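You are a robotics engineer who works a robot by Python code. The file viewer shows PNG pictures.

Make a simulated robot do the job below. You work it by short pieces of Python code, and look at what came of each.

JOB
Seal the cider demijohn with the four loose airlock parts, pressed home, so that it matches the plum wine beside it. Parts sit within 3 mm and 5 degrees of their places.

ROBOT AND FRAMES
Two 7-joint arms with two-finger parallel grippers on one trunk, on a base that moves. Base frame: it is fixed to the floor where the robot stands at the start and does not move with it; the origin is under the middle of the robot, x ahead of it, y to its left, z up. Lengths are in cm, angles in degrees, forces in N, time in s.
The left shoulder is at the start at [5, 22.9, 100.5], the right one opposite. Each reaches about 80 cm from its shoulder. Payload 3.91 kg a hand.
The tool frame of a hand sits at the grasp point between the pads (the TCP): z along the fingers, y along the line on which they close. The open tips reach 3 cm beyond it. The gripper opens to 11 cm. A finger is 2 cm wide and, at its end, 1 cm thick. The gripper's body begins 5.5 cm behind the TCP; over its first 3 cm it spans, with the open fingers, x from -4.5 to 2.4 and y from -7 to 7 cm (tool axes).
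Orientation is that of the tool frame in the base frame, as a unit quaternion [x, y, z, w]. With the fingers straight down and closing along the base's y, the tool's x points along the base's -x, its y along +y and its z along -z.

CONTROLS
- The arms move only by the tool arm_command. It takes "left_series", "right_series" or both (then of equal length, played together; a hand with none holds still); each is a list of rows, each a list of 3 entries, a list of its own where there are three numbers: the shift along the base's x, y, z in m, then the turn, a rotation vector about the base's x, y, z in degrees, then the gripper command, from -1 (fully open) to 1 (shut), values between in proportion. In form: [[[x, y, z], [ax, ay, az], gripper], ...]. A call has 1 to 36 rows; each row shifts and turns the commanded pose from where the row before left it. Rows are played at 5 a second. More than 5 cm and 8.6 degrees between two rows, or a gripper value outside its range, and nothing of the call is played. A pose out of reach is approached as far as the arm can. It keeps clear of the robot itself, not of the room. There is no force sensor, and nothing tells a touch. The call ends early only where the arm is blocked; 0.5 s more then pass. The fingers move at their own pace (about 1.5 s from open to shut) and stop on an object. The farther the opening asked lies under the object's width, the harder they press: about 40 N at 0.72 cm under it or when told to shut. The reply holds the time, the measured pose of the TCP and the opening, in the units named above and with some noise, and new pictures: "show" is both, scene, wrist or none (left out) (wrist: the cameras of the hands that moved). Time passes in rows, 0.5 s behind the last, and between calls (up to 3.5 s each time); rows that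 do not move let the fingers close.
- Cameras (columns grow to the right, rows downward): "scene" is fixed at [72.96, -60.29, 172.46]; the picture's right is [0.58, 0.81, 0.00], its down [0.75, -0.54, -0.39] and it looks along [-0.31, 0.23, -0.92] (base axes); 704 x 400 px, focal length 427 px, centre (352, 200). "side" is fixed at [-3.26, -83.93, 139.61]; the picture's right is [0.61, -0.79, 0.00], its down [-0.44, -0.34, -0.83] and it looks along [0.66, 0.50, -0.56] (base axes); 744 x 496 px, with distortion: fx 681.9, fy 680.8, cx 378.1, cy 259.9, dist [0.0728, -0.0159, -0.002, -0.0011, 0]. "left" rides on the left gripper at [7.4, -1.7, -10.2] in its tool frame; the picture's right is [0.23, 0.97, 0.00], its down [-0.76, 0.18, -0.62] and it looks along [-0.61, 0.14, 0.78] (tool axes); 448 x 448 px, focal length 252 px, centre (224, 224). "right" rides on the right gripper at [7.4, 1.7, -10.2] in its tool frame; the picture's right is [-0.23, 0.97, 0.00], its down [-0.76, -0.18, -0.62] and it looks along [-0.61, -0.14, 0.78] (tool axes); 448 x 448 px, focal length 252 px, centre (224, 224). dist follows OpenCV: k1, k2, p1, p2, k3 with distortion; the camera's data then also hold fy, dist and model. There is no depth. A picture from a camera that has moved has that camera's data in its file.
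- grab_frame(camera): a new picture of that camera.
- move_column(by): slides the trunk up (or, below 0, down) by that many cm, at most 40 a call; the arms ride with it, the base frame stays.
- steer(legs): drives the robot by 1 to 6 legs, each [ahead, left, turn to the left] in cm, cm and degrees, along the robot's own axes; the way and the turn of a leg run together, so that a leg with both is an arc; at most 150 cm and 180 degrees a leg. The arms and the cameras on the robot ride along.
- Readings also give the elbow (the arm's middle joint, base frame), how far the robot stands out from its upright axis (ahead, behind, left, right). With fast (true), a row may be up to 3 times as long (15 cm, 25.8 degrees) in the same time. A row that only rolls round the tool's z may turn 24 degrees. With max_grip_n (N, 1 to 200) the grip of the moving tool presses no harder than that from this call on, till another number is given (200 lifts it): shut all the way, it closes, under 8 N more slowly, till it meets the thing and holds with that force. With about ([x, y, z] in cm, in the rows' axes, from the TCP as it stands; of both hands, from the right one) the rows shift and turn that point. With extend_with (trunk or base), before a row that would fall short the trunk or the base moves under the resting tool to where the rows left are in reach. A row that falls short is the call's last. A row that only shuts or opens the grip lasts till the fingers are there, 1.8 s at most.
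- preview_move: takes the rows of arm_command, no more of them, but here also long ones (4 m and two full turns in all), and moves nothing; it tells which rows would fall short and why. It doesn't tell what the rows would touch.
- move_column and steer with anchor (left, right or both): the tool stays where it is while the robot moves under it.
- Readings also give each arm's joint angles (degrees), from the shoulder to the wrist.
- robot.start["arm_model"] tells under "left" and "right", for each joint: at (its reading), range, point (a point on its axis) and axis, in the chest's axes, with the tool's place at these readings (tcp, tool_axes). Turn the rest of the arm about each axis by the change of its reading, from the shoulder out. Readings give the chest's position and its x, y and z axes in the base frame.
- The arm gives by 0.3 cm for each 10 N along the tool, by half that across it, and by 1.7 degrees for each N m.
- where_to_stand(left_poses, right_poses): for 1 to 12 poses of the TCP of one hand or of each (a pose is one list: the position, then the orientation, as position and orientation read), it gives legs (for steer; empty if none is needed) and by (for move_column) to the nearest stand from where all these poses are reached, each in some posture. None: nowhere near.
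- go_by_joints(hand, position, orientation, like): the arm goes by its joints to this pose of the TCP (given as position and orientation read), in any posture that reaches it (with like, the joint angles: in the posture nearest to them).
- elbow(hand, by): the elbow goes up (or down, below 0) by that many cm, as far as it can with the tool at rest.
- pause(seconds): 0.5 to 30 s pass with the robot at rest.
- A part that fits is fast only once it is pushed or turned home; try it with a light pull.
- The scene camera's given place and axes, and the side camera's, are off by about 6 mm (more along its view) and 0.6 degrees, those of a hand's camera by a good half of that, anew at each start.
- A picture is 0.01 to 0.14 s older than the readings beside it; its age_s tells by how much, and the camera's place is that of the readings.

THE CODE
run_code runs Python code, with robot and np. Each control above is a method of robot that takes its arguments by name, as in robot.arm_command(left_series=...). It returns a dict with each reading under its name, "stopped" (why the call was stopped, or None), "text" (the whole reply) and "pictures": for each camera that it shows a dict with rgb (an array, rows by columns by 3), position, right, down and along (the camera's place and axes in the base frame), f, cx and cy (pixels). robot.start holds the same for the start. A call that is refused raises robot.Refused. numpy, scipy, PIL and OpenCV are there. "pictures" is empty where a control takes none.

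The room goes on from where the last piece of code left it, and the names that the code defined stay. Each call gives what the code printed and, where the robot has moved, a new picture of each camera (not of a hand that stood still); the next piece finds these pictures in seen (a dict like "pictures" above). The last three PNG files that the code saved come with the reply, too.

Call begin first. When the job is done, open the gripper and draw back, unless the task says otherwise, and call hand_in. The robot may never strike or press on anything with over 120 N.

Request:
begin()

```text
The code runs in /workdir/runs/start0.
clock: 0.0
left_position: [41.65, -0.95, 108.69]
left_orientation: [0.0, 1.0, 0.0, 0.001]
left_opening: 10.98
left_joint angles: [115.3, 6.4, -72.7, 72.8, 110.2, -115.2, 74.8]
left_elbow: [32.97, 24.56, 114.39]
right_position: [33.93, -41.16, 105.98]
right_orientation: [0.0, 1.0, -0.001, -0.001]
right_opening: 10.99
right_joint angles: [0.6, 118.1, 23.4, 100.7, -56.6, 105.4, -158.9]
right_elbow: [6.81, -50.04, 115.89]
trunk travel left (down, up): [-22.5, 27.8]
robot x, y, heading: [-0.02, 0.33, 0.0]
stands out: [46.1, 29.5, 31.2, 56.9]
chest position: [-0.03, 0.04, 100.57]
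chest axes: [[1.0, 0.0, 0.0], [0.0, 1.0, 0.0], [0.0, 0.0, 1.0]]
at 0 s; pictures: scene, right, left, side
```

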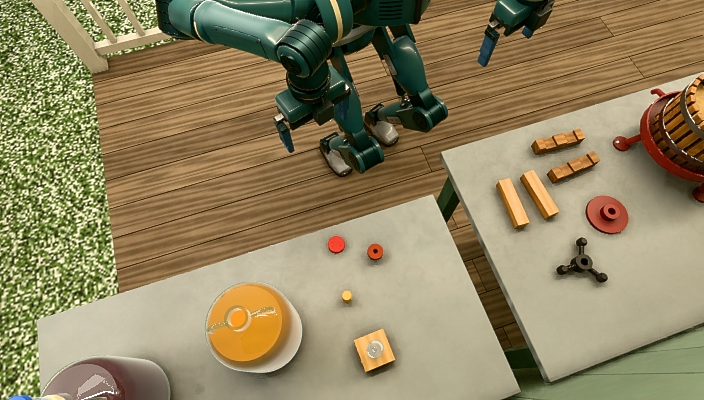

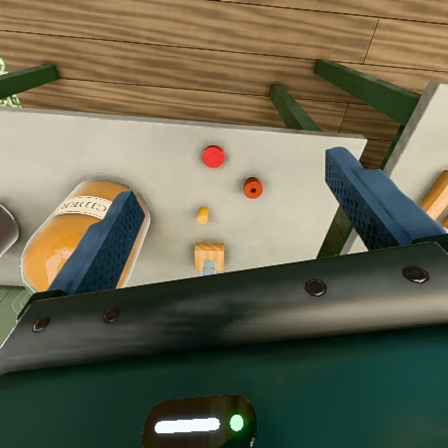

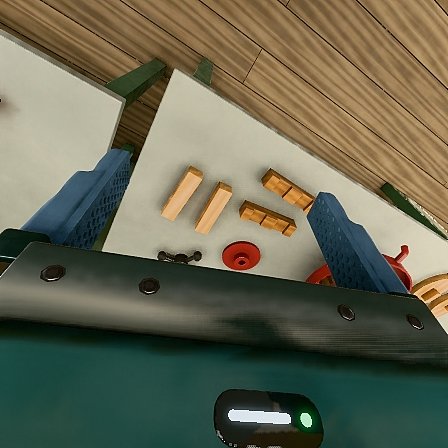

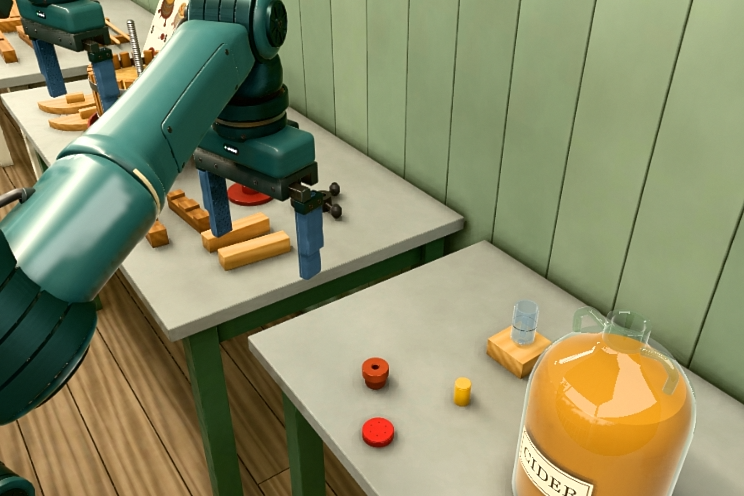

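```python
from PIL import Image
import cv2
print(robot.start.keys())
P=robot.start['pictures']
for k,v in P.items():
    print(k,{a:(b if a!='rgb' else b.shape) for a,b in v.items()})
print(robot.start['arm_model'])
def crop(pic,box,s,name):
    im=Image.fromarray(pic['rgb'] if isinstance(pic,dict) else pic).crop(box)
    im=im.resize((int(im.width*s),int(im.height*s)),Image.LANCZOS); im.save(name); return im
crop(P['side'],(330,270,744,496),3,'a.png')
crop(P['scene'],(0,200,440,400),3,'b.png')
```

```text
dict_keys(['stopped', 'text', 'clock', 'left_position', 'left_orientation', 'left_opening', 'left_joint angles', 'left_elbow', 'right_position', 'right_orientation', 'right_opening', 'right_joint angles', 'right_elbow', 'trunk travel left (down, up)', 'robot x, y, heading', 'stands out', 'chest position', 'chest axes', 'pictures', 'arm_model'])
scene {'position': array([ 72.96, -60.29, 172.46]), 'right': array([0.5836, 0.812 , 0.    ]), 'down': array([ 0.749 , -0.5383, -0.3861]), 'along': array([-0.3136,  0.2254, -0.9224]), 'f': 427.4, 'cx': 352.0, 'cy': 200.0, 'age_s': 0.052, 'rgb': (400, 704, 3)}
right {'position': array([ 26.5 , -39.28, 116.05]), 'right': array([2.250e-01, 9.743e-01, 6.000e-04]), 'down': array([ 0.7613, -0.1762,  0.624 ]), 'along': array([ 0.6081, -0.14  , -0.7814]), 'f': 252.2, 'cx': 224.0, 'cy': 224.0, 'age_s': 0.041, 'rgb': (448, 448, 3)}
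left {'position': array([ 34.27,  -2.67, 118.78]), 'right': array([-0.2283,  0.9736,  0.0012]), 'down': array([0.761 , 0.1776, 0.624 ]), 'along': array([ 0.6073,  0.1434, -0.7815]), 'f': 252.2, 'cx': 224.0, 'cy': 224.0, 'age_s': 0.028, 'rgb': (448, 448, 3)}
side {'position': array([ -3.26, -83.93, 139.61]), 'right': array([ 0.6094, -0.7929,  0.    ]), 'down': array([-0.4445, -0.3417, -0.828 ]), 'along': array([ 0.6565,  0.5046, -0.5607]), 'f': 681.9, 'cx': 378.1, 'cy': 259.9, 'fy': 680.8, 'dist': array([ 0.0728, -0.0159, -0.002 , -0.0011,  0.    ]), 'model': 'radial', 'age_s': 0.066, 'rgb': (496, 744, 3)}
{'left': {'at': [115.26, 6.4, -72.73, 72.8, 110.18, -115.17, 74.84], 'range': [[-66.0, 170.0], [-23.0, 147.0], [-147.0, 147.0], [2.0, 144.0], [-164.0, 164.0], [-115.0, 115.0], [-172.0, 172.0]], 'point': [[5.0, 16.46, 0.0], [5.0, 22.9, 0.0], [13.36, 23.94, 3.94], [32.8, 24.46, 13.77], [36.81, 16.85, 18.48], [41.64, -0.97, 27.15], [41.64, -0.97, 21.65]], 'axis': [[0.0, -1.0, 0.0], [-0.4267, 0.0, 0.9044], [-0.8988, -0.1115, -0.424], [0.4374, -0.295, -0.8495], [-0.2368, 0.8736, -0.4252], [-0.9652, -0.2616, 0.0], [0.0, 0.0, 1.0]], 'slides': [False, False, False, False, False, False, False], 'tcp': [41.64, -0.97, 8.15], 'tool_axes': [[-1.0, -0.0001, 0.0], [-0.0001, 1.0, 0.0], [0.0, 0.0, -1.0]]}, 'right': {'at': [0.64, 118.11, 23.37, 100.71, -56.64, 105.44, -158.93], 'range': [[-66.0, 170.0], [-23.0, 147.0], [-147.0, 147.0], [2.0, 144.0], [-164.0, 164.0], [-115.0, 115.0], [-172.0, 172.0]], 'point': [[5.0, -16.46, 0.0], [5.0, -22.9, 0.0], [4.95, -31.1, 4.38], [6.66, -49.87, 15.33], [15.62, -48.2, 18.94], [33.96, -41.1, 24.38], [33.96, -41.1, 18.88]], 'axis': [[0.0, -1.0, 0.0], [-0.9999, 0.0, -0.0112], [-0.0053, -0.882, 0.4712], [-0.4058, 0.4326, 0.8051], [0.899, 0.3476, 0.2663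], [-0.3607, 0.9327, 0.0001], [0.0, 0.0001, -1.0]], 'slides': [False, False, False, False, False, False, False], 'tcp': [33.96, -41.1, 5.38], 'tool_axes': [[-1.0, -0.0012, 0.0], [-0.0012, 1.0, 0.0001], [0.0, 0.0001, -1.0]]}}
at 0 s; pictures: a.png, b.png
```

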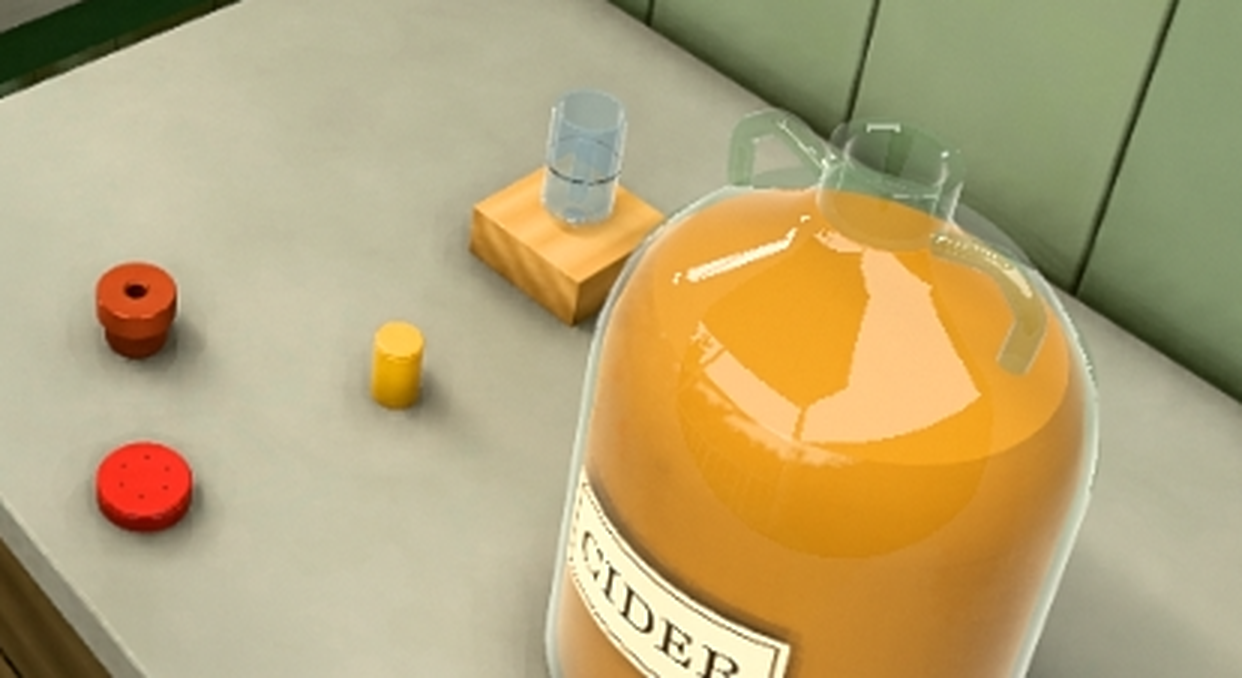

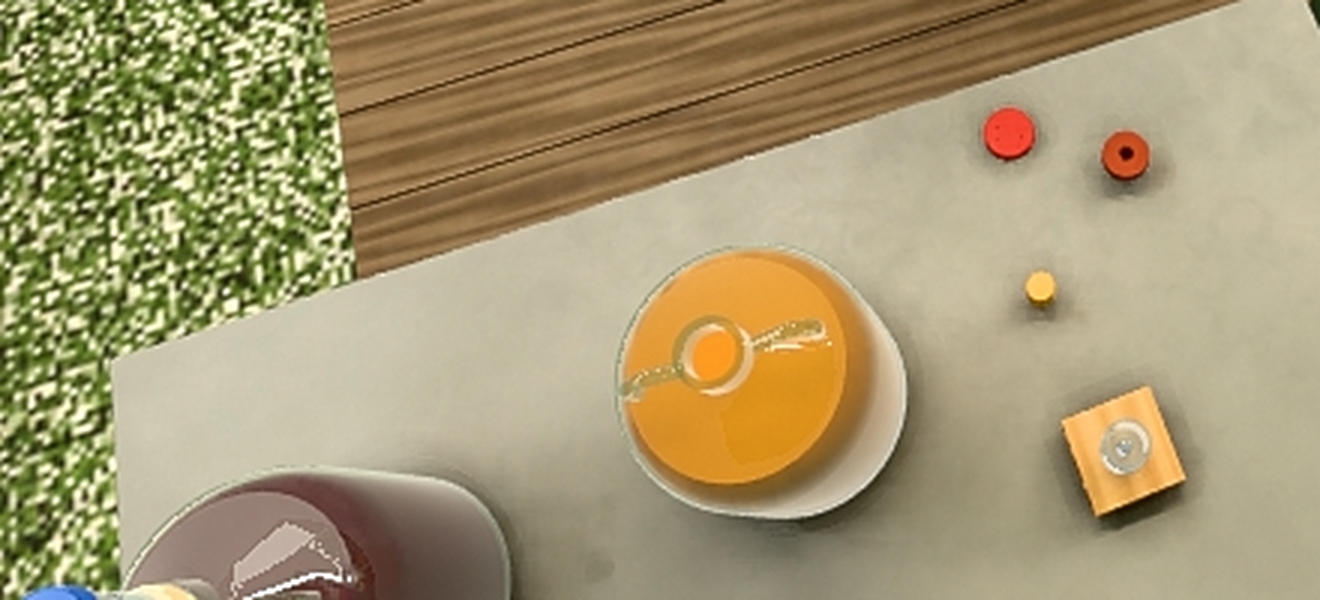

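```python
from scipy.spatial.transform import Rotation as R
def ray(pic,u,v):
    fx=pic['f']; fy=pic.get('fy',fx)
    if 'dist' in pic:
        K=np.array([[fx,0,pic['cx']],[0,fy,pic['cy']],[0,0,1]])
        x,y=cv2.undistortPoints(np.array([[[u,v]]],float),K,np.array(pic['dist']))[0,0]
    else: x=(u-pic['cx'])/fx; y=(v-pic['cy'])/fy
    d=x*np.array(pic['right'])+y*np.array(pic['down'])+np.array(pic['along'])
    return np.array(pic['position'],float),d/np.linalg.norm(d)
def proj(pic,p):
    p=np.atleast_2d(p)-np.array(pic['position'])
    z=p@pic['along']; x=p@pic['right']/z; y=p@pic['down']/z
    fx=pic['f']; fy=pic.get('fy',fx)
    if 'dist' in pic:
        k1,k2,p1,p2,k3=pic['dist']; r2=x*x+y*y
        f=1+k1*r2+k2*r2*r2+k3*r2**3
        x,y=x*f+2*p1*x*y+p2*(r2+2*x*x), y*f+p1*(r2+2*y*y)+2*p2*x*y
    return np.stack([fx*x+pic['cx'],fy*y+pic['cy']],-1).squeeze()
def tri(obs):
    A=np.zeros((3,3));b=np.zeros(3);rs=[]
    for pic,u,v in obs:
        o,d=ray(pic,u,v);M=np.eye(3)-np.outer(d,d);A+=M;b+=M@o;rs.append((o,M))
    p=np.linalg.solve(A,b)
    return p.round(2),[round(float(np.linalg.norm(M@(p-o))),2) for o,M in rs]
def onz(pic,u,v,z):
    o,d=ray(pic,u,v);return (o+d*(z-o[2])/d[2]).round(2)
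S,C,Rr=P['side'],P['scene'],P['right']
print('bung top',tri([(S,330+136/3,270+290/3),(C,1126/3,200+153/3),(Rr,253,188)]))
print('cap top',tri([(S,330+144/3,270+478/3),(C,1009/3,200+132/3),(Rr,213,157)]))
print('float top',tri([(S,330+399/3,270+340/3),(C,1040/3,200+287/3),(Rr,202,218)]))
print('body top',tri([(S,330+589/3,270+108/3),(C,1124/3,200+447/3)]))
print('neck top',tri([(S,330+897/3,270+150/3),(C,712/3,200+353/3)]))
print('table corner',tri([(S,249,338),(C,433,195),(Rr,366,138)]))
print('table corner',tri([(S,486,241),(C,519,392)]))
print('block corner',tri([(S,330+474/3,270+207/3),(C,1150/3,200+387/3)]))
print('block corner',tri([(S,330+577/3,270+285/3),(C,1062/3,200+424/3)]))
```

```text
bung top (array([ 53.19, -39.43,  72.42]), [0.5, 0.37, 0.31])
cap top (array([ 45.73, -45.78,  70.55]), [0.39, 0.35, 0.19])
float top (array([ 57.85, -51.26,  72.67]), [0.36, 0.35, 0.24])
body top (array([ 71.12, -53.35,  79.1 ]), [0.21, 0.21])
neck top (array([ 53.59, -71.01,  96.64]), [0.37, 0.37])
table corner (array([ 49.27, -17.19,  69.01]), [0.57, 0.36, 0.28])
table corner (array([ 96.76, -32.5 ,  69.27]), [0.56, 0.56])
block corner (array([ 68.79, -48.88,  72.22]), [0.43, 0.43])
block corner (array([ 67.01, -55.68,  72.05]), [0.3, 0.3])
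at 0 s; pictures: none, as the robot has not moved
```

```python
print(onz(C,38,320,69),onz(C,433,195,69),onz(C,170,388,69),onz(C,20,398,108))
r=robot.move_column(by=12); print(r['text'])
r=robot.steer(legs=[[0,-22,0],[8,-8,-18]]); print(r['text'])
```

```text
[  19.56 -112.71   69.  ] [ 49.09 -16.83  69.  ] [ 50.92 -94.12  69.  ] [ 48.38 -98.61 108.  ]
clock: 2.0
left_position: [41.75, -0.95, 120.58]
left_orientation: [0.0, 1.0, 0.0, 0.001]
left_opening: 10.98
left_joint angles: [115.3, 6.4, -72.9, 72.8, 110.3, -115.1, 74.8]
left_elbow: [33.05, 24.47, 126.44]
right_position: [34.03, -41.13, 117.83]
right_orientation: [0.0, 1.0, -0.001, -0.001]
right_opening: 10.99
right_joint angles: [0.7, 118.1, 23.3, 100.7, -56.6, 105.4, -159.0]
right_elbow: [6.6, -49.89, 128.08]
trunk travel left (down, up): [-34.5, 15.8]
robot x, y, heading: [-0.02, 0.33, 0.0]
stands out: [46.2, 29.5, 31.2, 56.9]
chest position: [0.05, -0.01, 112.42]
chest axes: [[1.0, 0.0, -0.0001], [0.0, 1.0, 0.0001], [0.0001, -0.0001, 1.0]]
clock: 5.9
left_position: [46.04, -44.89, 120.61]
left_orientation: [0.155, 0.988, 0.0, 0.0]
left_opening: 10.98
left_joint angles: [115.4, 6.4, -72.9, 72.7, 110.3, -115.1, 74.8]
left_elbow: [45.55, -17.68, 126.42]
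right_position: [26.34, -80.85, 117.85]
right_orientation: [0.155, 0.988, 0.0, 0.0]
right_opening: 10.99
right_joint angles: [0.7, 118.2, 23.3, 100.6, -56.6, 105.4, -159.0]
right_elbow: [-2.02, -80.56, 127.7]
trunk travel left (down, up): [-34.5, 15.8]
robot x, y, heading: [6.42, -31.47, -18.0]
stands out: [46.1, 29.5, 31.2, 56.9]
chest position: [6.76, -31.18, 112.44]
chest axes: [[0.9516, -0.3073, -0.0001], [0.3073, 0.9516, 0.0003], [0.0, -0.0004, 1.0]]
at 6 s; pictures: scene, right, left, side
```

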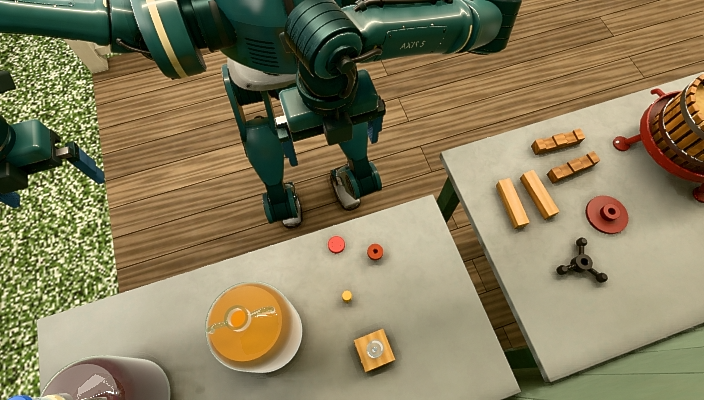

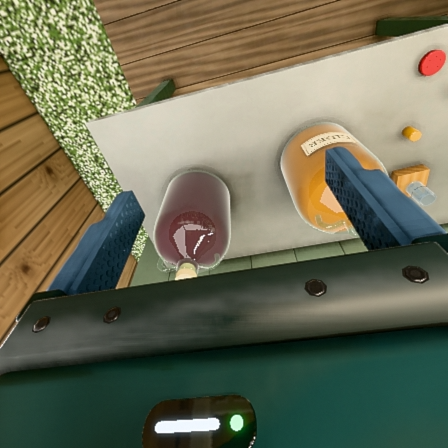

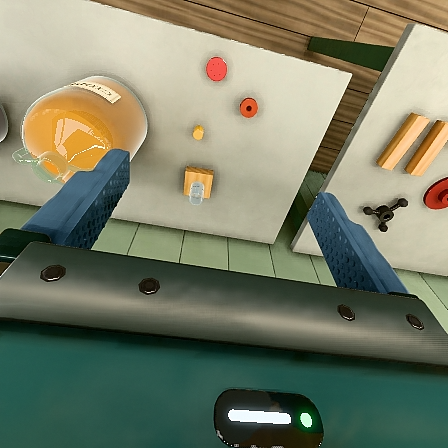

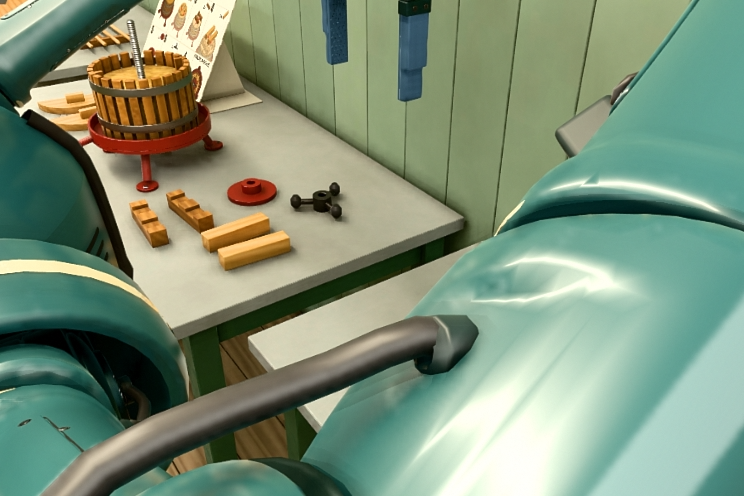

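```python
import pickle
last=r
GR={'left':-1.0,'right':-1.0}
R0=R.from_quat([0,1,0,0])
def ori(yaw,pitch=0,roll=0):
    return R.from_euler('z',yaw,degrees=True)*R.from_euler('y',-pitch,degrees=True)*R0*R.from_euler('z',roll,degrees=True)
def pose(h,r=None):
    r=r or last
    return np.array(r[h+'_position'],float),R.from_quat(r[h+'_orientation'])
CMD={}
def rows_to(h,p,Rt,step=4.0,astep=8.0,grip=None,frm=None):
    p0,Q0=frm if frm is not None else (CMD[h] if h in CMD else pose(h))
    Rt=Q0 if Rt is None else Rt
    d=np.array(p,float)-p0; rv=(Rt*Q0.inv()).as_rotvec(degrees=True)
    n=max(1,int(np.ceil(max(np.linalg.norm(d)/step,np.linalg.norm(rv)/astep))))
    g=GR[h] if grip is None else grip
    return [[list(d/n/100),list(rv/n),g] for _ in range(n)],(np.array(p,float),Rt)
def brief(r,h):
    p,Q=pose(h,r)
    print(h,'t',r['clock'],'pos',p,'q',r[h+'_orientation'],'open',r[h+'_opening'],'J',r[h+'_joint angles'],'stopped',r['stopped'])
def move(h,p,Rt=None,step=4.0,astep=8.0,grip=None,show='none',quiet=False,**kw):
    global last
    rows,tgt=rows_to(h,p,Rt,step,astep,grip,frm=pose(h))
    if grip is not None: GR[h]=grip
    for i in range(0,len(rows),36):
        last=robot.arm_command(**{h+'_series':rows[i:i+36]},show=show,**kw)
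        if last['stopped']: break
    if not quiet or last['stopped']: brief(last,h)
    return last
CAMT={'right':np.array([7.4,1.7,-10.2]),'left':np.array([7.4,-1.7,-10.2])}
def lookpose(h,t,Rt,dist,px=(224,160)):
    pic=robot.start['pictures'][h]; p0,Q0=pose(h,robot.start)
    d=Q0.inv().apply(ray(pic,*px)[1])
    return np.array(t)-Rt.apply(CAMT[h]+d*dist)
def prev(h,p,Rt):
    rows,_=rows_to(h,p,Rt,frm=pose(h))
    print(robot.preview_move(**{h+'_series':rows})['text'])
Rt=ori(-45,35); p=lookpose('right',(48.4,-98.6,102),Rt,26); print(p)
prev('right',p,Rt)
```

```text
[ 41.60273415 -90.87780554 111.25137241]
every row is in reach
at 6 s; pictures: scene, side
```

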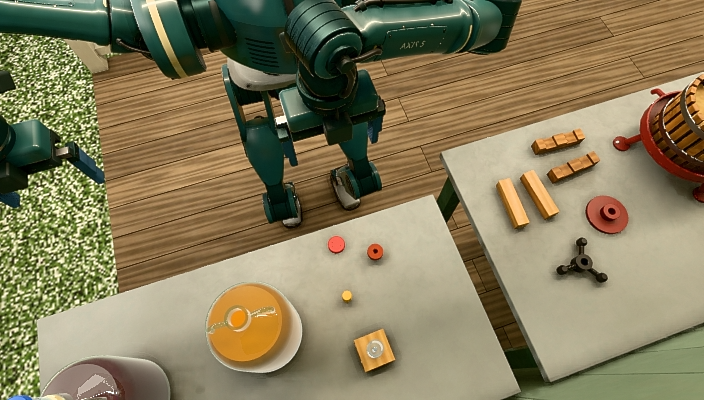

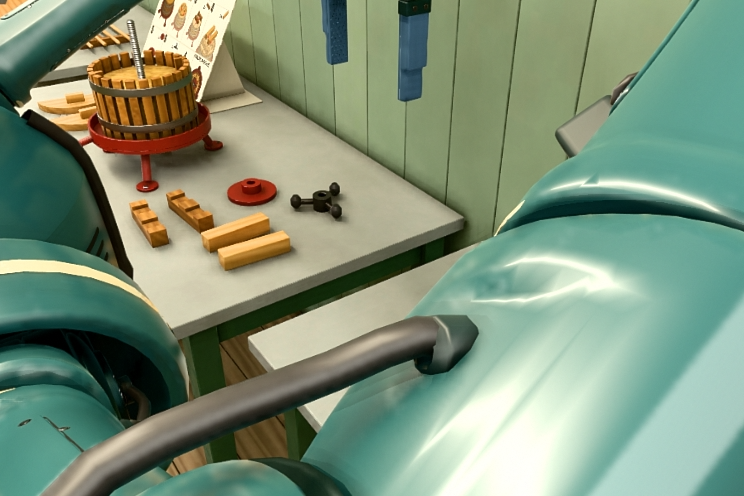

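```python
Rt=ori(-45,45); p=lookpose('right',(48.4,-98.6,102),Rt,33,px=(224,190)); print(p)
r=move('right',p,Rt,show='wrist')
V1=robot.grab_frame(camera='right')['pictures']['right']
im=Image.fromarray(V1['rgb']).crop((124,60,324,290)).rotate(180).resize((800,920),Image.LANCZOS); im.save('a.png')
```

```text
[ 36.21176058 -83.51941612 108.28858649]
right t 7.8 pos [ 36.43 -83.59 108.41] q [0.355, 0.852, -0.149, 0.355] open 10.99 J [-4.0, 111.0, 13.3, 126.6, -111.9, 69.3, -103.5] stopped None
at 8 s; pictures: scene, right, side, a.png
```

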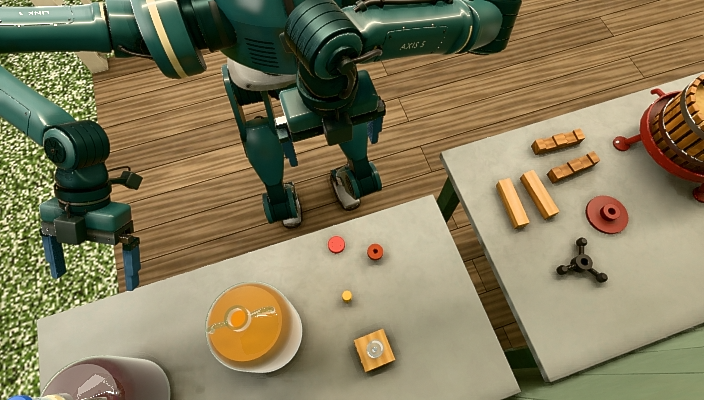

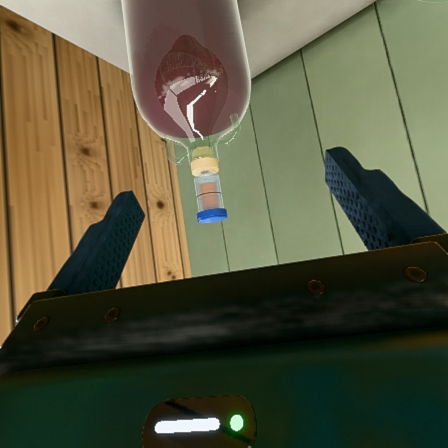

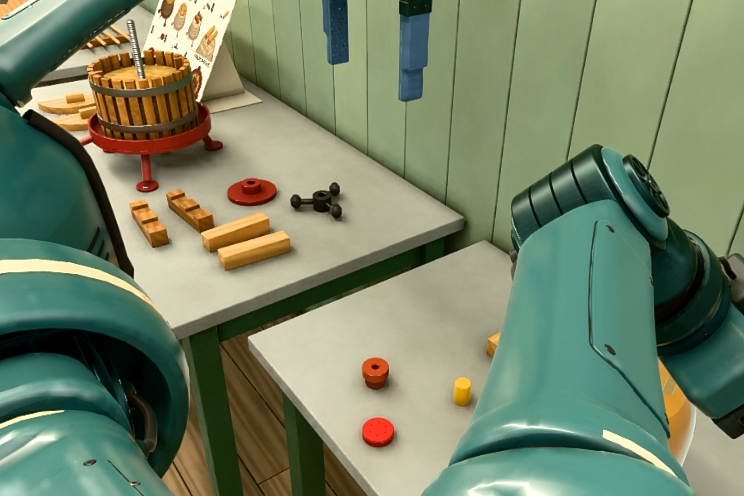

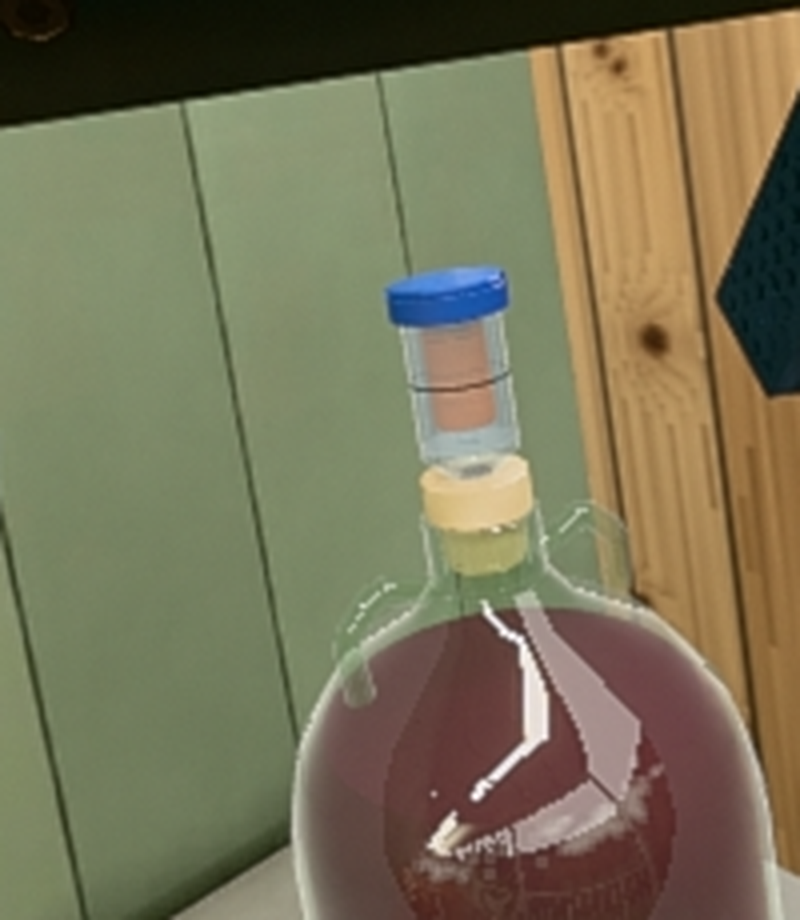

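```python
print(tri([(V1,212,219),(C,19,402)]))
t=tri([(V1,212,219),(C,19,402)])[0]
Rt=ori(-45,55); p=lookpose('right',(t[0],t[1],t[2]-5.5),Rt,22,px=(224,190)); print(p)
d=p[:2]-t[:2]; print(np.linalg.norm(d))
prev('right',p,Rt)
```

```text
(array([  47.53, -100.82,  105.03]), [0.17, 0.17])
[ 41.59693552 -93.76009356 101.49692836]
9.22190506335489
every row is in reach
at 8 s; pictures: scene, side
```

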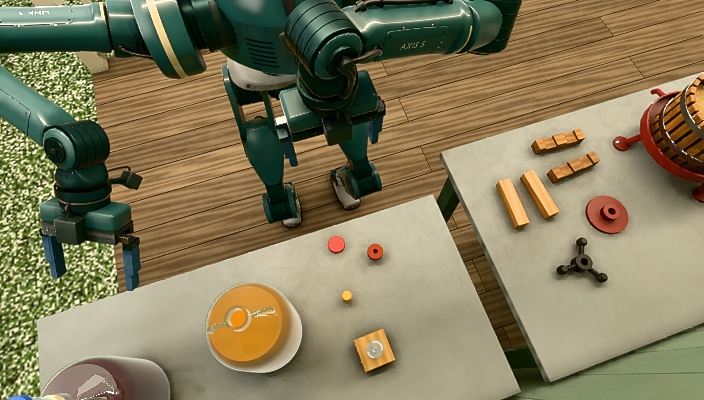

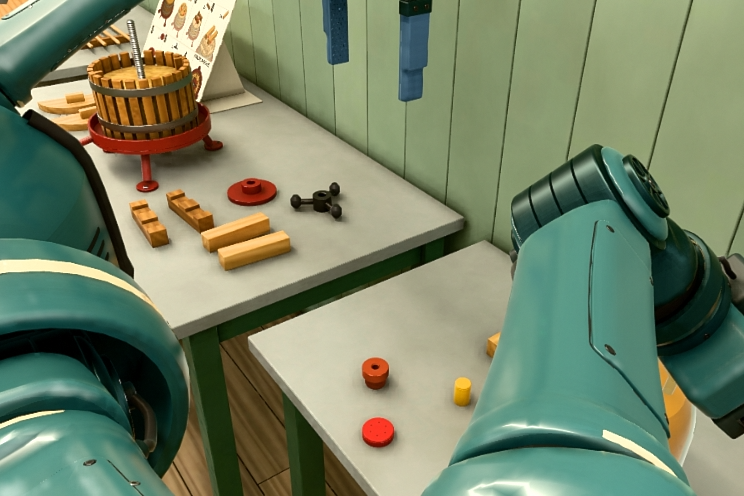

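```python
def grab(h,n=1):
    ps=[robot.grab_frame(camera=h) for _ in range(n)]
    pic=dict(ps[-1]['pictures'][h])
    if n>1:
        pic['rgb']=np.mean([q['pictures'][h]['rgb'].astype(float) for q in ps],0).round().astype(np.uint8)
        for k in ('position','right','down','along'):
            pic[k]=np.mean([q['pictures'][h][k] for q in ps],0)
    if h in('left','right') and h+'_position' in ps[-1]:
        pic['tcp']=np.mean([q[h+'_position'] for q in ps],0)
        pic['Q']=R.from_quat([q[h+'_orientation'] for q in ps]).mean()
    return pic
r=move('right',p,Rt,step=3)
g=robot.grab_frame(camera='right'); print(g['text'], g.keys())
V2=grab('right',4)
def rect(pic,t,half=(5,8),s=50,name=None,grid=True):
    # view on the vertical plane through t that faces the camera; true cm scale, z up
    t=np.array(t,float); d=t-pic['position']; d[2]=0; d/=np.linalg.norm(d)
    e=np.array([d[1],-d[0],0])
    a=np.arange(-half[0],half[0],1/s); b=np.arange(half[1],-half[1],-1/s)
    A,B=np.meshgrid(a,b); pts=t+A[...,None]*e+B[...,None]*np.array([0,0,1.])
    uv=proj(pic,pts.reshape(-1,3)).reshape(*A.shape,2).astype(np.float32)
    im=cv2.remap(pic['rgb'],uv[...,0]-0.5,uv[...,1]-0.5,cv2.INTER_CUBIC)
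    if grid:
        for z in range(int(np.ceil(t[2]-half[1])),int(t[2]+half[1])+1):
            y=int(round((t[2]+half[1]-z)*s)); cv2.line(im,(0,y),(25,y),(255,255,0),1); cv2.line(im,(im.shape[1]-25,y),(im.shape[1],y),(255,255,0),1); cv2.putText(im,str(z),(28,y+4),0,0.45,(255,255,0),1)
        for x in range(-int(half[0]),int(half[0])+1):
            X=int(round((x+half[0])*s)); cv2.line(im,(X,0),(X,25 if x else 50),(255,255,0),1); cv2.line(im,(X,im.shape[0]-(25 if x else 50)),(X,im.shape[0]),(255,255,0),1)
    if name: Image.fromarray(im).save(name)
    return im
rect(V2,(t[0],t[1],99),(6,9),55,'a.png');
```

```text
right t 9.2 pos [ 41.53 -93.64 101.44] q [0.339, 0.821, -0.175, 0.424] open 10.99 J [-26.2, 110.0, 13.9, 109.8, -135.8, 48.5, -96.4] stopped None
taken dict_keys(['stopped', 'text', 'taken', 'pictures'])
at 9 s; pictures: scene, right, side, a.png
```

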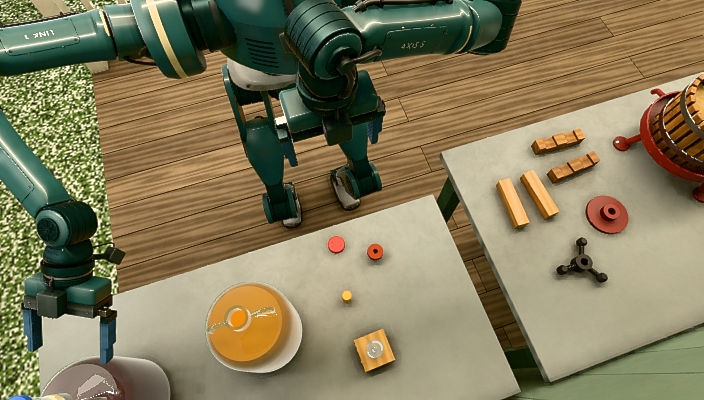

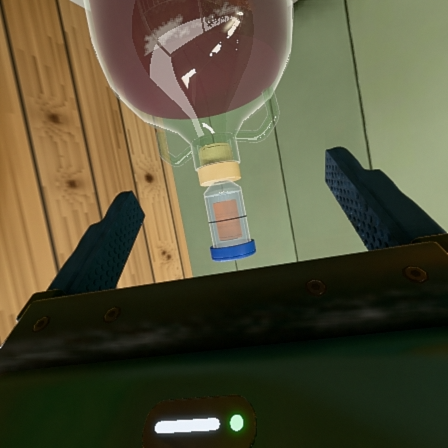

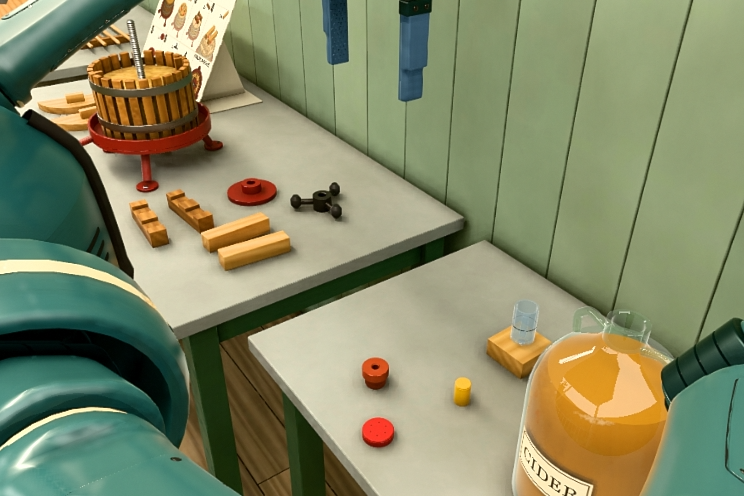

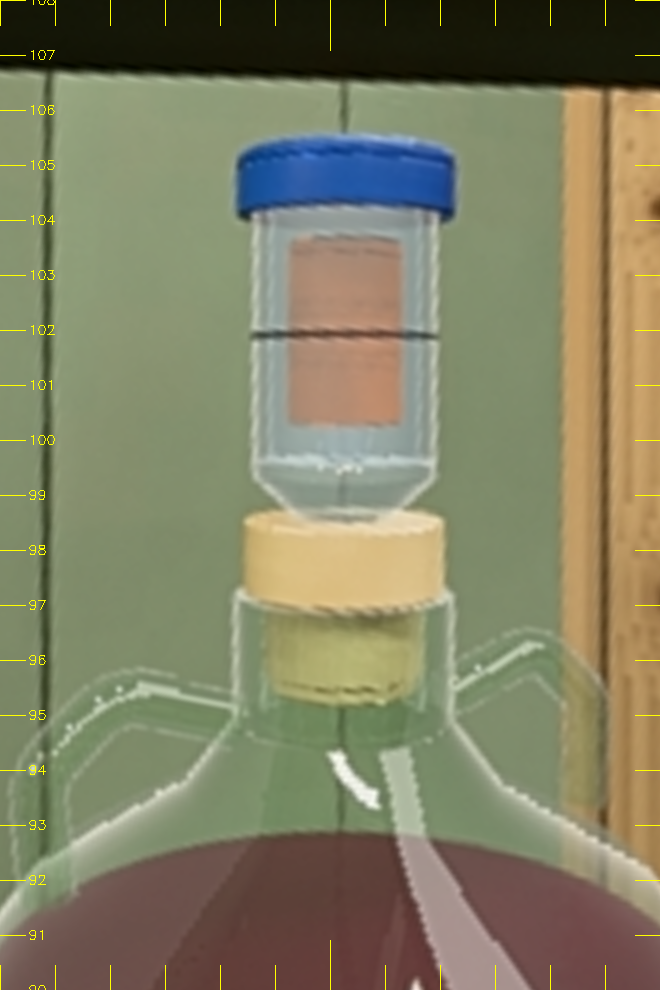

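```python
r=move('right',(32,-80,116),ori(-30,20))
U=np.array([np.cos(np.radians(-17.9)),np.sin(np.radians(-17.9)),0]); Vv=np.array([-U[1],U[0],0])
for z in (35,45,55):
    print(z,'start knee',onz(C,368,170,z),onz(C,432,128,z))
C2=robot.grab_frame(camera='scene')['pictures']['scene']
for z in (35,45,55):
    a=onz(C2,279,222,z); print(z,'now',a,a@U)
for i in range(3):
    g=robot.grab_frame(camera='right')['pictures']['right']; print(g['position'],g['along'])
print(robot.where_to_stand(right_poses=[[71.1,-53.3,78]+list(ori(-18).as_quat()),[53.6,-71,112]+list(ori(-18).as_quat()),[45.7,-45.8,72]+list(ori(-18).as_quat())])['text'])
```

```text
right t 10.9 pos [ 31.93 -79.92 115.88] q [0.253, 0.951, -0.044, 0.169] open 10.99 J [3.9, 118.5, 19.3, 111.3, -67.4, 83.4, -140.2] stopped None
35 start knee [ 20.09 -15.21  35.  ] [19.96 14.76 35.  ]
45 start knee [ 23.94 -18.49  45.  ] [23.82  9.3  45.  ]
55 start knee [ 27.79 -21.77  55.  ] [27.68  3.84 55.  ]
35 now [ 18.29 -51.68  35.  ] 33.288851654848955
45 now [ 22.27 -52.31  45.  ] 37.269832051502995
55 now [ 26.25 -52.94  55.  ] 41.250812448157035
[ 23.7  -73.24 122.84] [ 0.657  -0.5392 -0.5268]
[ 23.7  -73.24 122.84] [ 0.657  -0.5392 -0.5268]
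[ 23.7  -73.24 122.84] [ 0.657  -0.5392 -0.5268]
legs: [[7.5, 7.5, 0.0], [0.0, 0.0, 30.0]]
by: 0.0
at 11 s; pictures: scene, right, side
```

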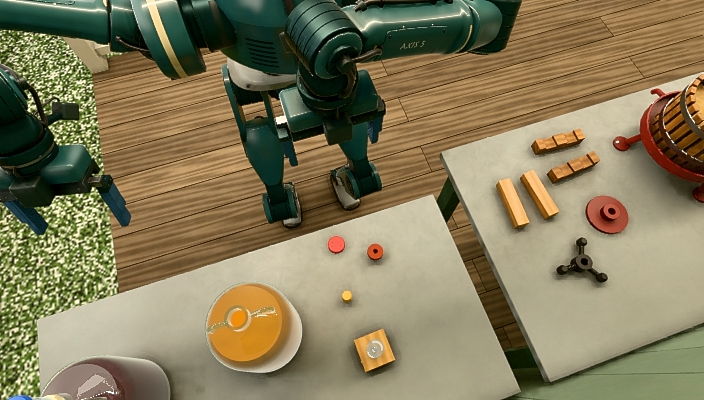

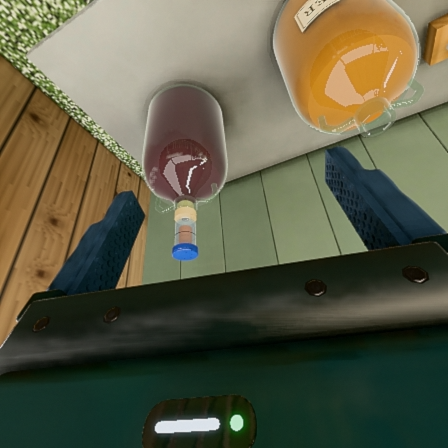

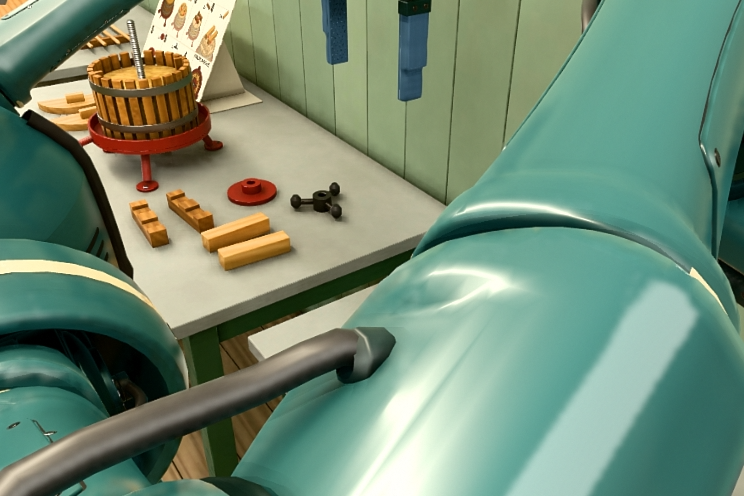

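```python
r=move('left',(50,-12,118),ori(-18))
last=robot.steer(legs=[[11,1,0]]); print(last['text'])
for nm,pp in [('body',(71.1,-53.3,79)),('neck',(53.6,-71,112)),('cap',(45.7,-45.8,73)),('bung',(53.2,-39.4,74))]:
    print(nm, robot.where_to_stand(right_poses=[list(pp)+list(ori(-18).as_quat())])['text'])
```

```text
left t 13.2 pos [ 49.98 -12.09 118.  ] q [0.156, 0.988, -0.002, -0.001] open 10.98 J [138.2, 64.0, -101.4, 106.1, 120.4, -114.4, 46.6] stopped None
clock: 14.8
left_position: [60.78, -14.49, 118.0]
left_orientation: [0.156, 0.988, 0.0, 0.0]
left_opening: 10.98
left_joint angles: [138.2, 63.9, -101.4, 106.0, 120.4, -114.4, 46.7]
left_elbow: [47.84, 9.16, 123.81]
right_position: [42.67, -82.45, 115.93]
right_orientation: [0.254, 0.952, -0.045, 0.167]
right_opening: 10.99
right_joint angles: [3.8, 118.5, 19.2, 111.3, -67.4, 83.4, -140.2]
right_elbow: [7.67, -82.79, 127.84]
trunk travel left (down, up): [-34.5, 15.8]
robot x, y, heading: [17.85, -33.67, -17.9]
stands out: [42.1, 29.5, 56.4, 57.1]
chest position: [17.43, -33.5, 112.42]
chest axes: [[0.9515, -0.3076, 0.0004], [0.3076, 0.9515, 0.0001], [-0.0004, 0.0001, 1.0]]
body legs: [[0.0, 0.0, 30.0]]
by: 0.0
neck legs: []
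by: 0.0
cap legs: []
by: 0.0
bung legs: []
by: 0.0
at 15 s; pictures: scene, right, left, side
```

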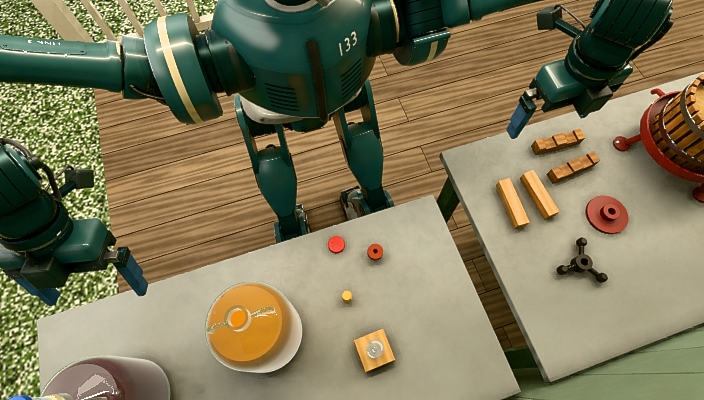

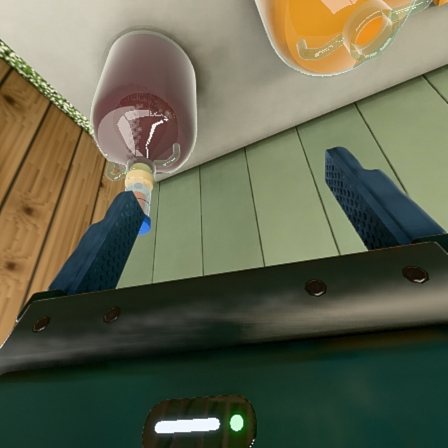

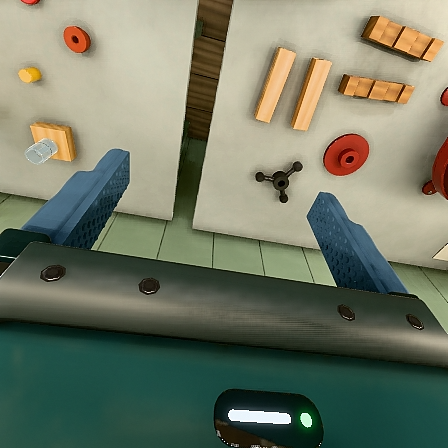

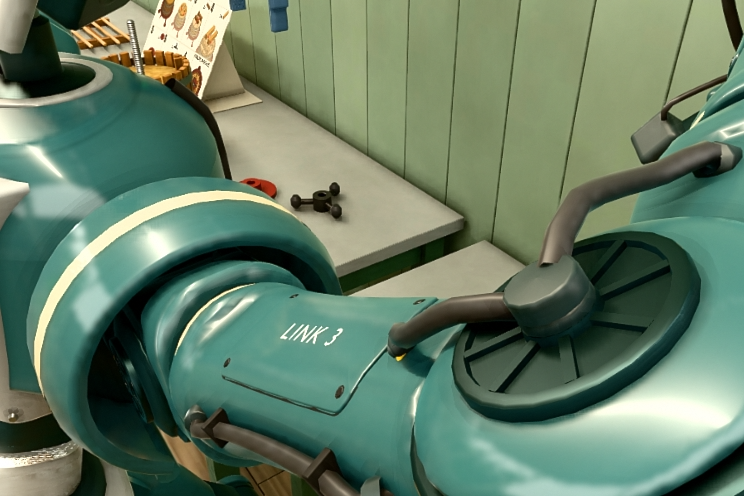

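```python
NECK=np.array([53.6,-71.0,97.0])
views=[]
def snap(h,tag,n=2):
    pic=grab(h,n); pic['tcp'],pic['Q']=pose(h); pic['h']=h; pic['tag']=tag; views.append(pic); return pic
def can(h,p,Rt):
    rows,_=rows_to(h,p,Rt,frm=pose(h))
    t=robot.preview_move(**{h+'_series':rows})['text']
    if 'every row is in reach' not in t: print(t)
    return 'every row is in reach' in t
move('right',(50,-72,114),ori(-18))
for yaw,off in [(-18,0),(-63,0),(-105,0),(10,0)]:
    Rt=ori(yaw); p=NECK+[0,0,8]
    if can('right',p,Rt):
        move('right',p,Rt); snap('right','neck%d'%yaw)
def sheet(ims,name,cols=2):
    ims=[np.array(i) for i in ims]; h=max(i.shape[0] for i in ims); w=max(i.shape[1] for i in ims)
    rows=-(-len(ims)//cols); out=np.zeros((rows*h,cols*w,3),np.uint8)
    for k,i in enumerate(ims): out[k//cols*h:k//cols*h+i.shape[0],k%cols*w:k%cols*w+i.shape[1]]=i
    Image.fromarray(out).save(name)
def top(pic,t,half=4,s=60,grid=True):
    # view on the level plane through t: picture up = +x, picture left = +y
    a=np.arange(half,-half,-1/s); Y,X=np.meshgrid(a,a)
    pts=np.array(t,float)+np.stack([X,Y,0*X],-1)
    uv=proj(pic,pts.reshape(-1,3)).reshape(*X.shape,2).astype(np.float32)
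    im=cv2.remap(pic['rgb'],uv[...,0]-0.5,uv[...,1]-0.5,cv2.INTER_CUBIC)
    if grid:
        for i in range(-int(half),int(half)+1):
            for j in range(-int(half),int(half)+1):
                cv2.drawMarker(im,(int(round((half+i)*s)),int(round((half+j)*s))),(0,255,255) if (i or j) else (255,0,255),cv2.MARKER_CROSS,6 if (i or j) else 14,1)
    return im
sheet([top(v,NECK) for v in views],'a.png')
sheet([v['rgb'] for v in views],'b.png')
```

```text
right t 16.2 pos [ 50.01 -72.21 113.96] q [0.155, 0.988, 0.001, -0.001] open 10.99 J [-27.5, 137.6, 41.5, 97.9, -48.8, 87.7, -144.8] stopped None
right t 17.3 pos [ 53.48 -70.82 105.09] q [0.16, 0.987, -0.002, 0.001] open 10.99 J [-42.4, 138.1, 46.0, 100.1, -58.1, 77.9, -138.3] stopped None
right t 19.0 pos [ 53.77 -70.91 105.  ] q [0.524, 0.852, -0.001, 0.003] open 10.99 J [-41.0, 139.6, 43.2, 99.7, -56.4, 75.9, -94.9] stopped None
right t 20.5 pos [ 53.51 -71.   104.83] q [0.792, 0.611, 0.003, 0.002] open 10.99 J [-41.7, 138.4, 44.5, 100.1, -57.3, 76.8, -52.8] stopped None
right t 23.8 pos [ 53.73 -71.12 105.11] q [-0.09, 0.996, -0.003, 0.002] open 10.99 J [-51.6, 133.5, 59.1, 99.4, -65.4, 85.2, -163.5] stopped None
at 24 s; pictures: scene, right, side, a.png, b.png
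```

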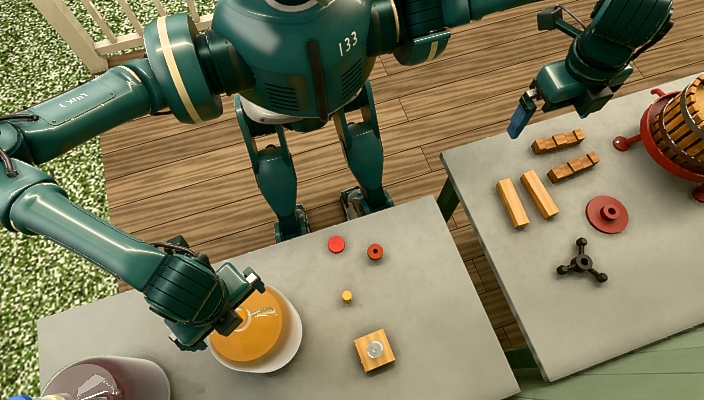

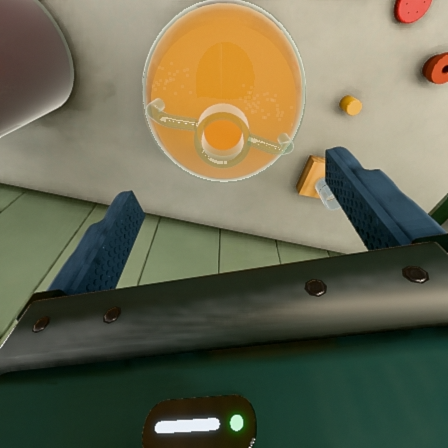

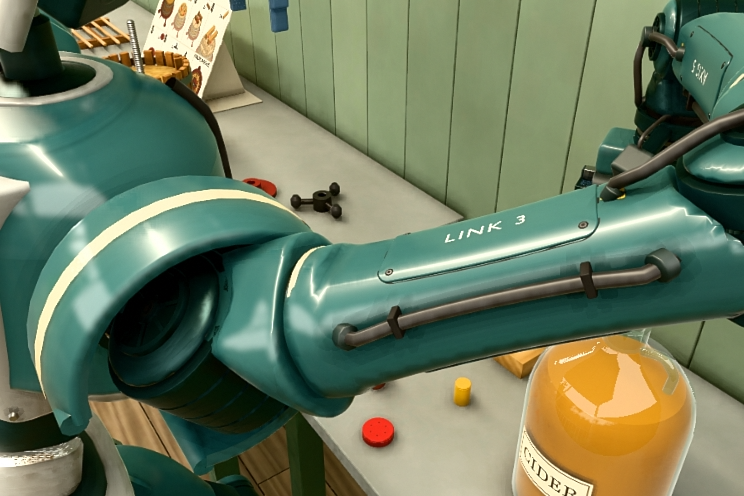

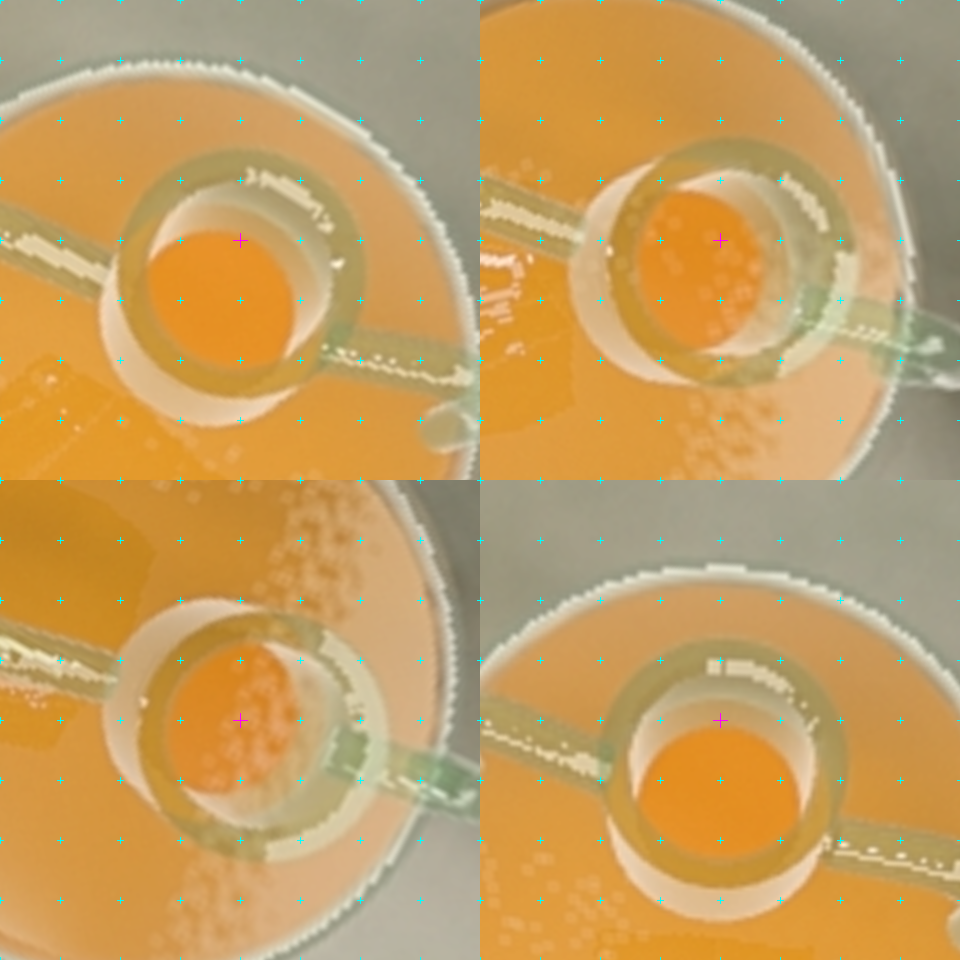

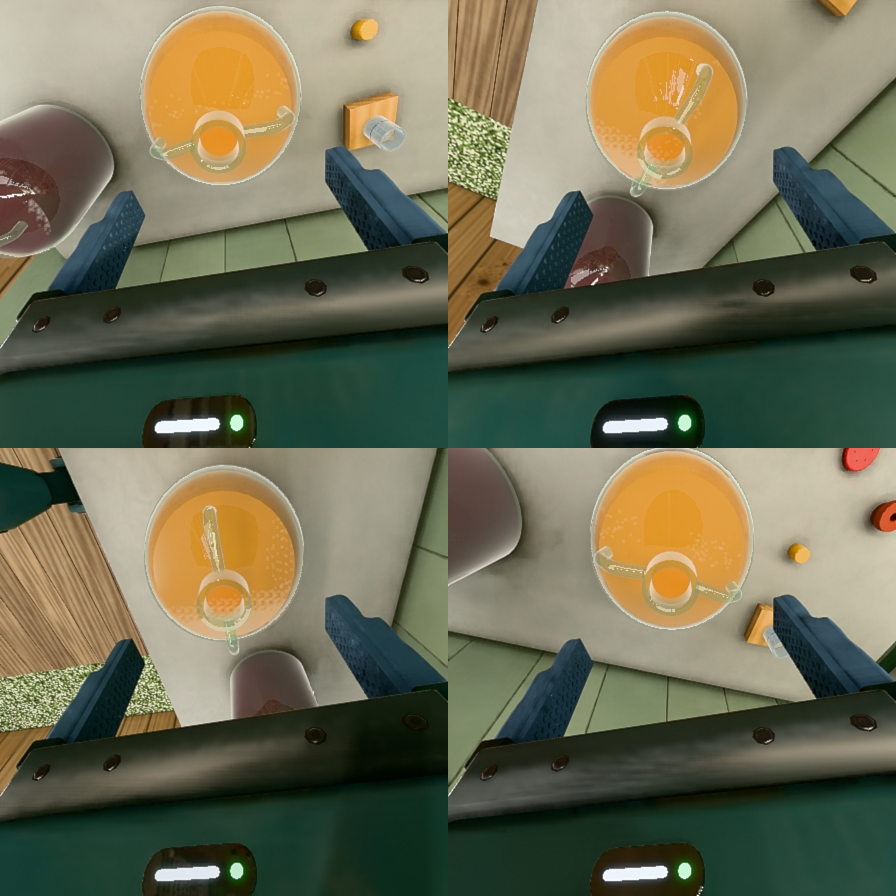

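```python
import time
t0=time.time()
for i in range(6):
    r=robot.pause(seconds=0.5); g=robot.grab_frame(camera='right')['pictures']['right']
    p,Q=pose('right',r)
    print(p,r['right_orientation'],r['right_joint angles'],g['position'],(p+Q.apply(CAMT['right'])).round(2),g['along'],r['chest position'])
print(time.time()-t0)
```

```text
[ 53.72 -71.11 105.09] [-0.088, 0.996, -0.002, 0.001] [-51.6, 133.5, 59.1, 99.4, -65.4, 85.2, -163.3] [ 46.07 -70.6  115.16] [ 46.11 -70.7  115.27] [ 0.6238 -0.0364 -0.7807] [17.52, -33.67, 112.54]
[ 53.72 -71.11 105.09] [-0.088, 0.996, -0.002, 0.001] [-51.6, 133.5, 59.1, 99.4, -65.4, 85.2, -163.3] [ 46.07 -70.59 115.16] [ 46.11 -70.7  115.27] [ 0.6239 -0.0369 -0.7806] [17.52, -33.67, 112.54]
[ 53.72 -71.11 105.09] [-0.088, 0.996, -0.002, 0.001] [-51.6, 133.5, 59.1, 99.4, -65.4, 85.2, -163.3] [ 46.07 -70.59 115.16] [ 46.11 -70.7  115.27] [ 0.6239 -0.0369 -0.7806] [17.52, -33.67, 112.54]
[ 53.72 -71.11 105.09] [-0.088, 0.996, -0.002, 0.001] [-51.6, 133.5, 59.1, 99.4, -65.4, 85.2, -163.3] [ 46.07 -70.59 115.16] [ 46.11 -70.7  115.27] [ 0.6239 -0.0369 -0.7806] [17.52, -33.67, 112.54]
[ 53.72 -71.11 105.09] [-0.088, 0.996, -0.002, 0.001] [-51.6, 133.5, 59.1, 99.4, -65.4, 85.2, -163.3] [ 46.07 -70.59 115.16] [ 46.11 -70.7  115.27] [ 0.6239 -0.0369 -0.7806] [17.52, -33.67, 112.54]
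[ 53.72 -71.11 105.09] [-0.088, 0.996, -0.002, 0.001] [-51.6, 133.5, 59.1, 99.4, -65.4, 85.2, -163.3] [ 46.07 -70.59 115.16] [ 46.11 -70.7  115.27] [ 0.6239 -0.0369 -0.7806] [17.52, -33.67, 112.54]
8.163553953170776
at 27 s; pictures: scene, side
```

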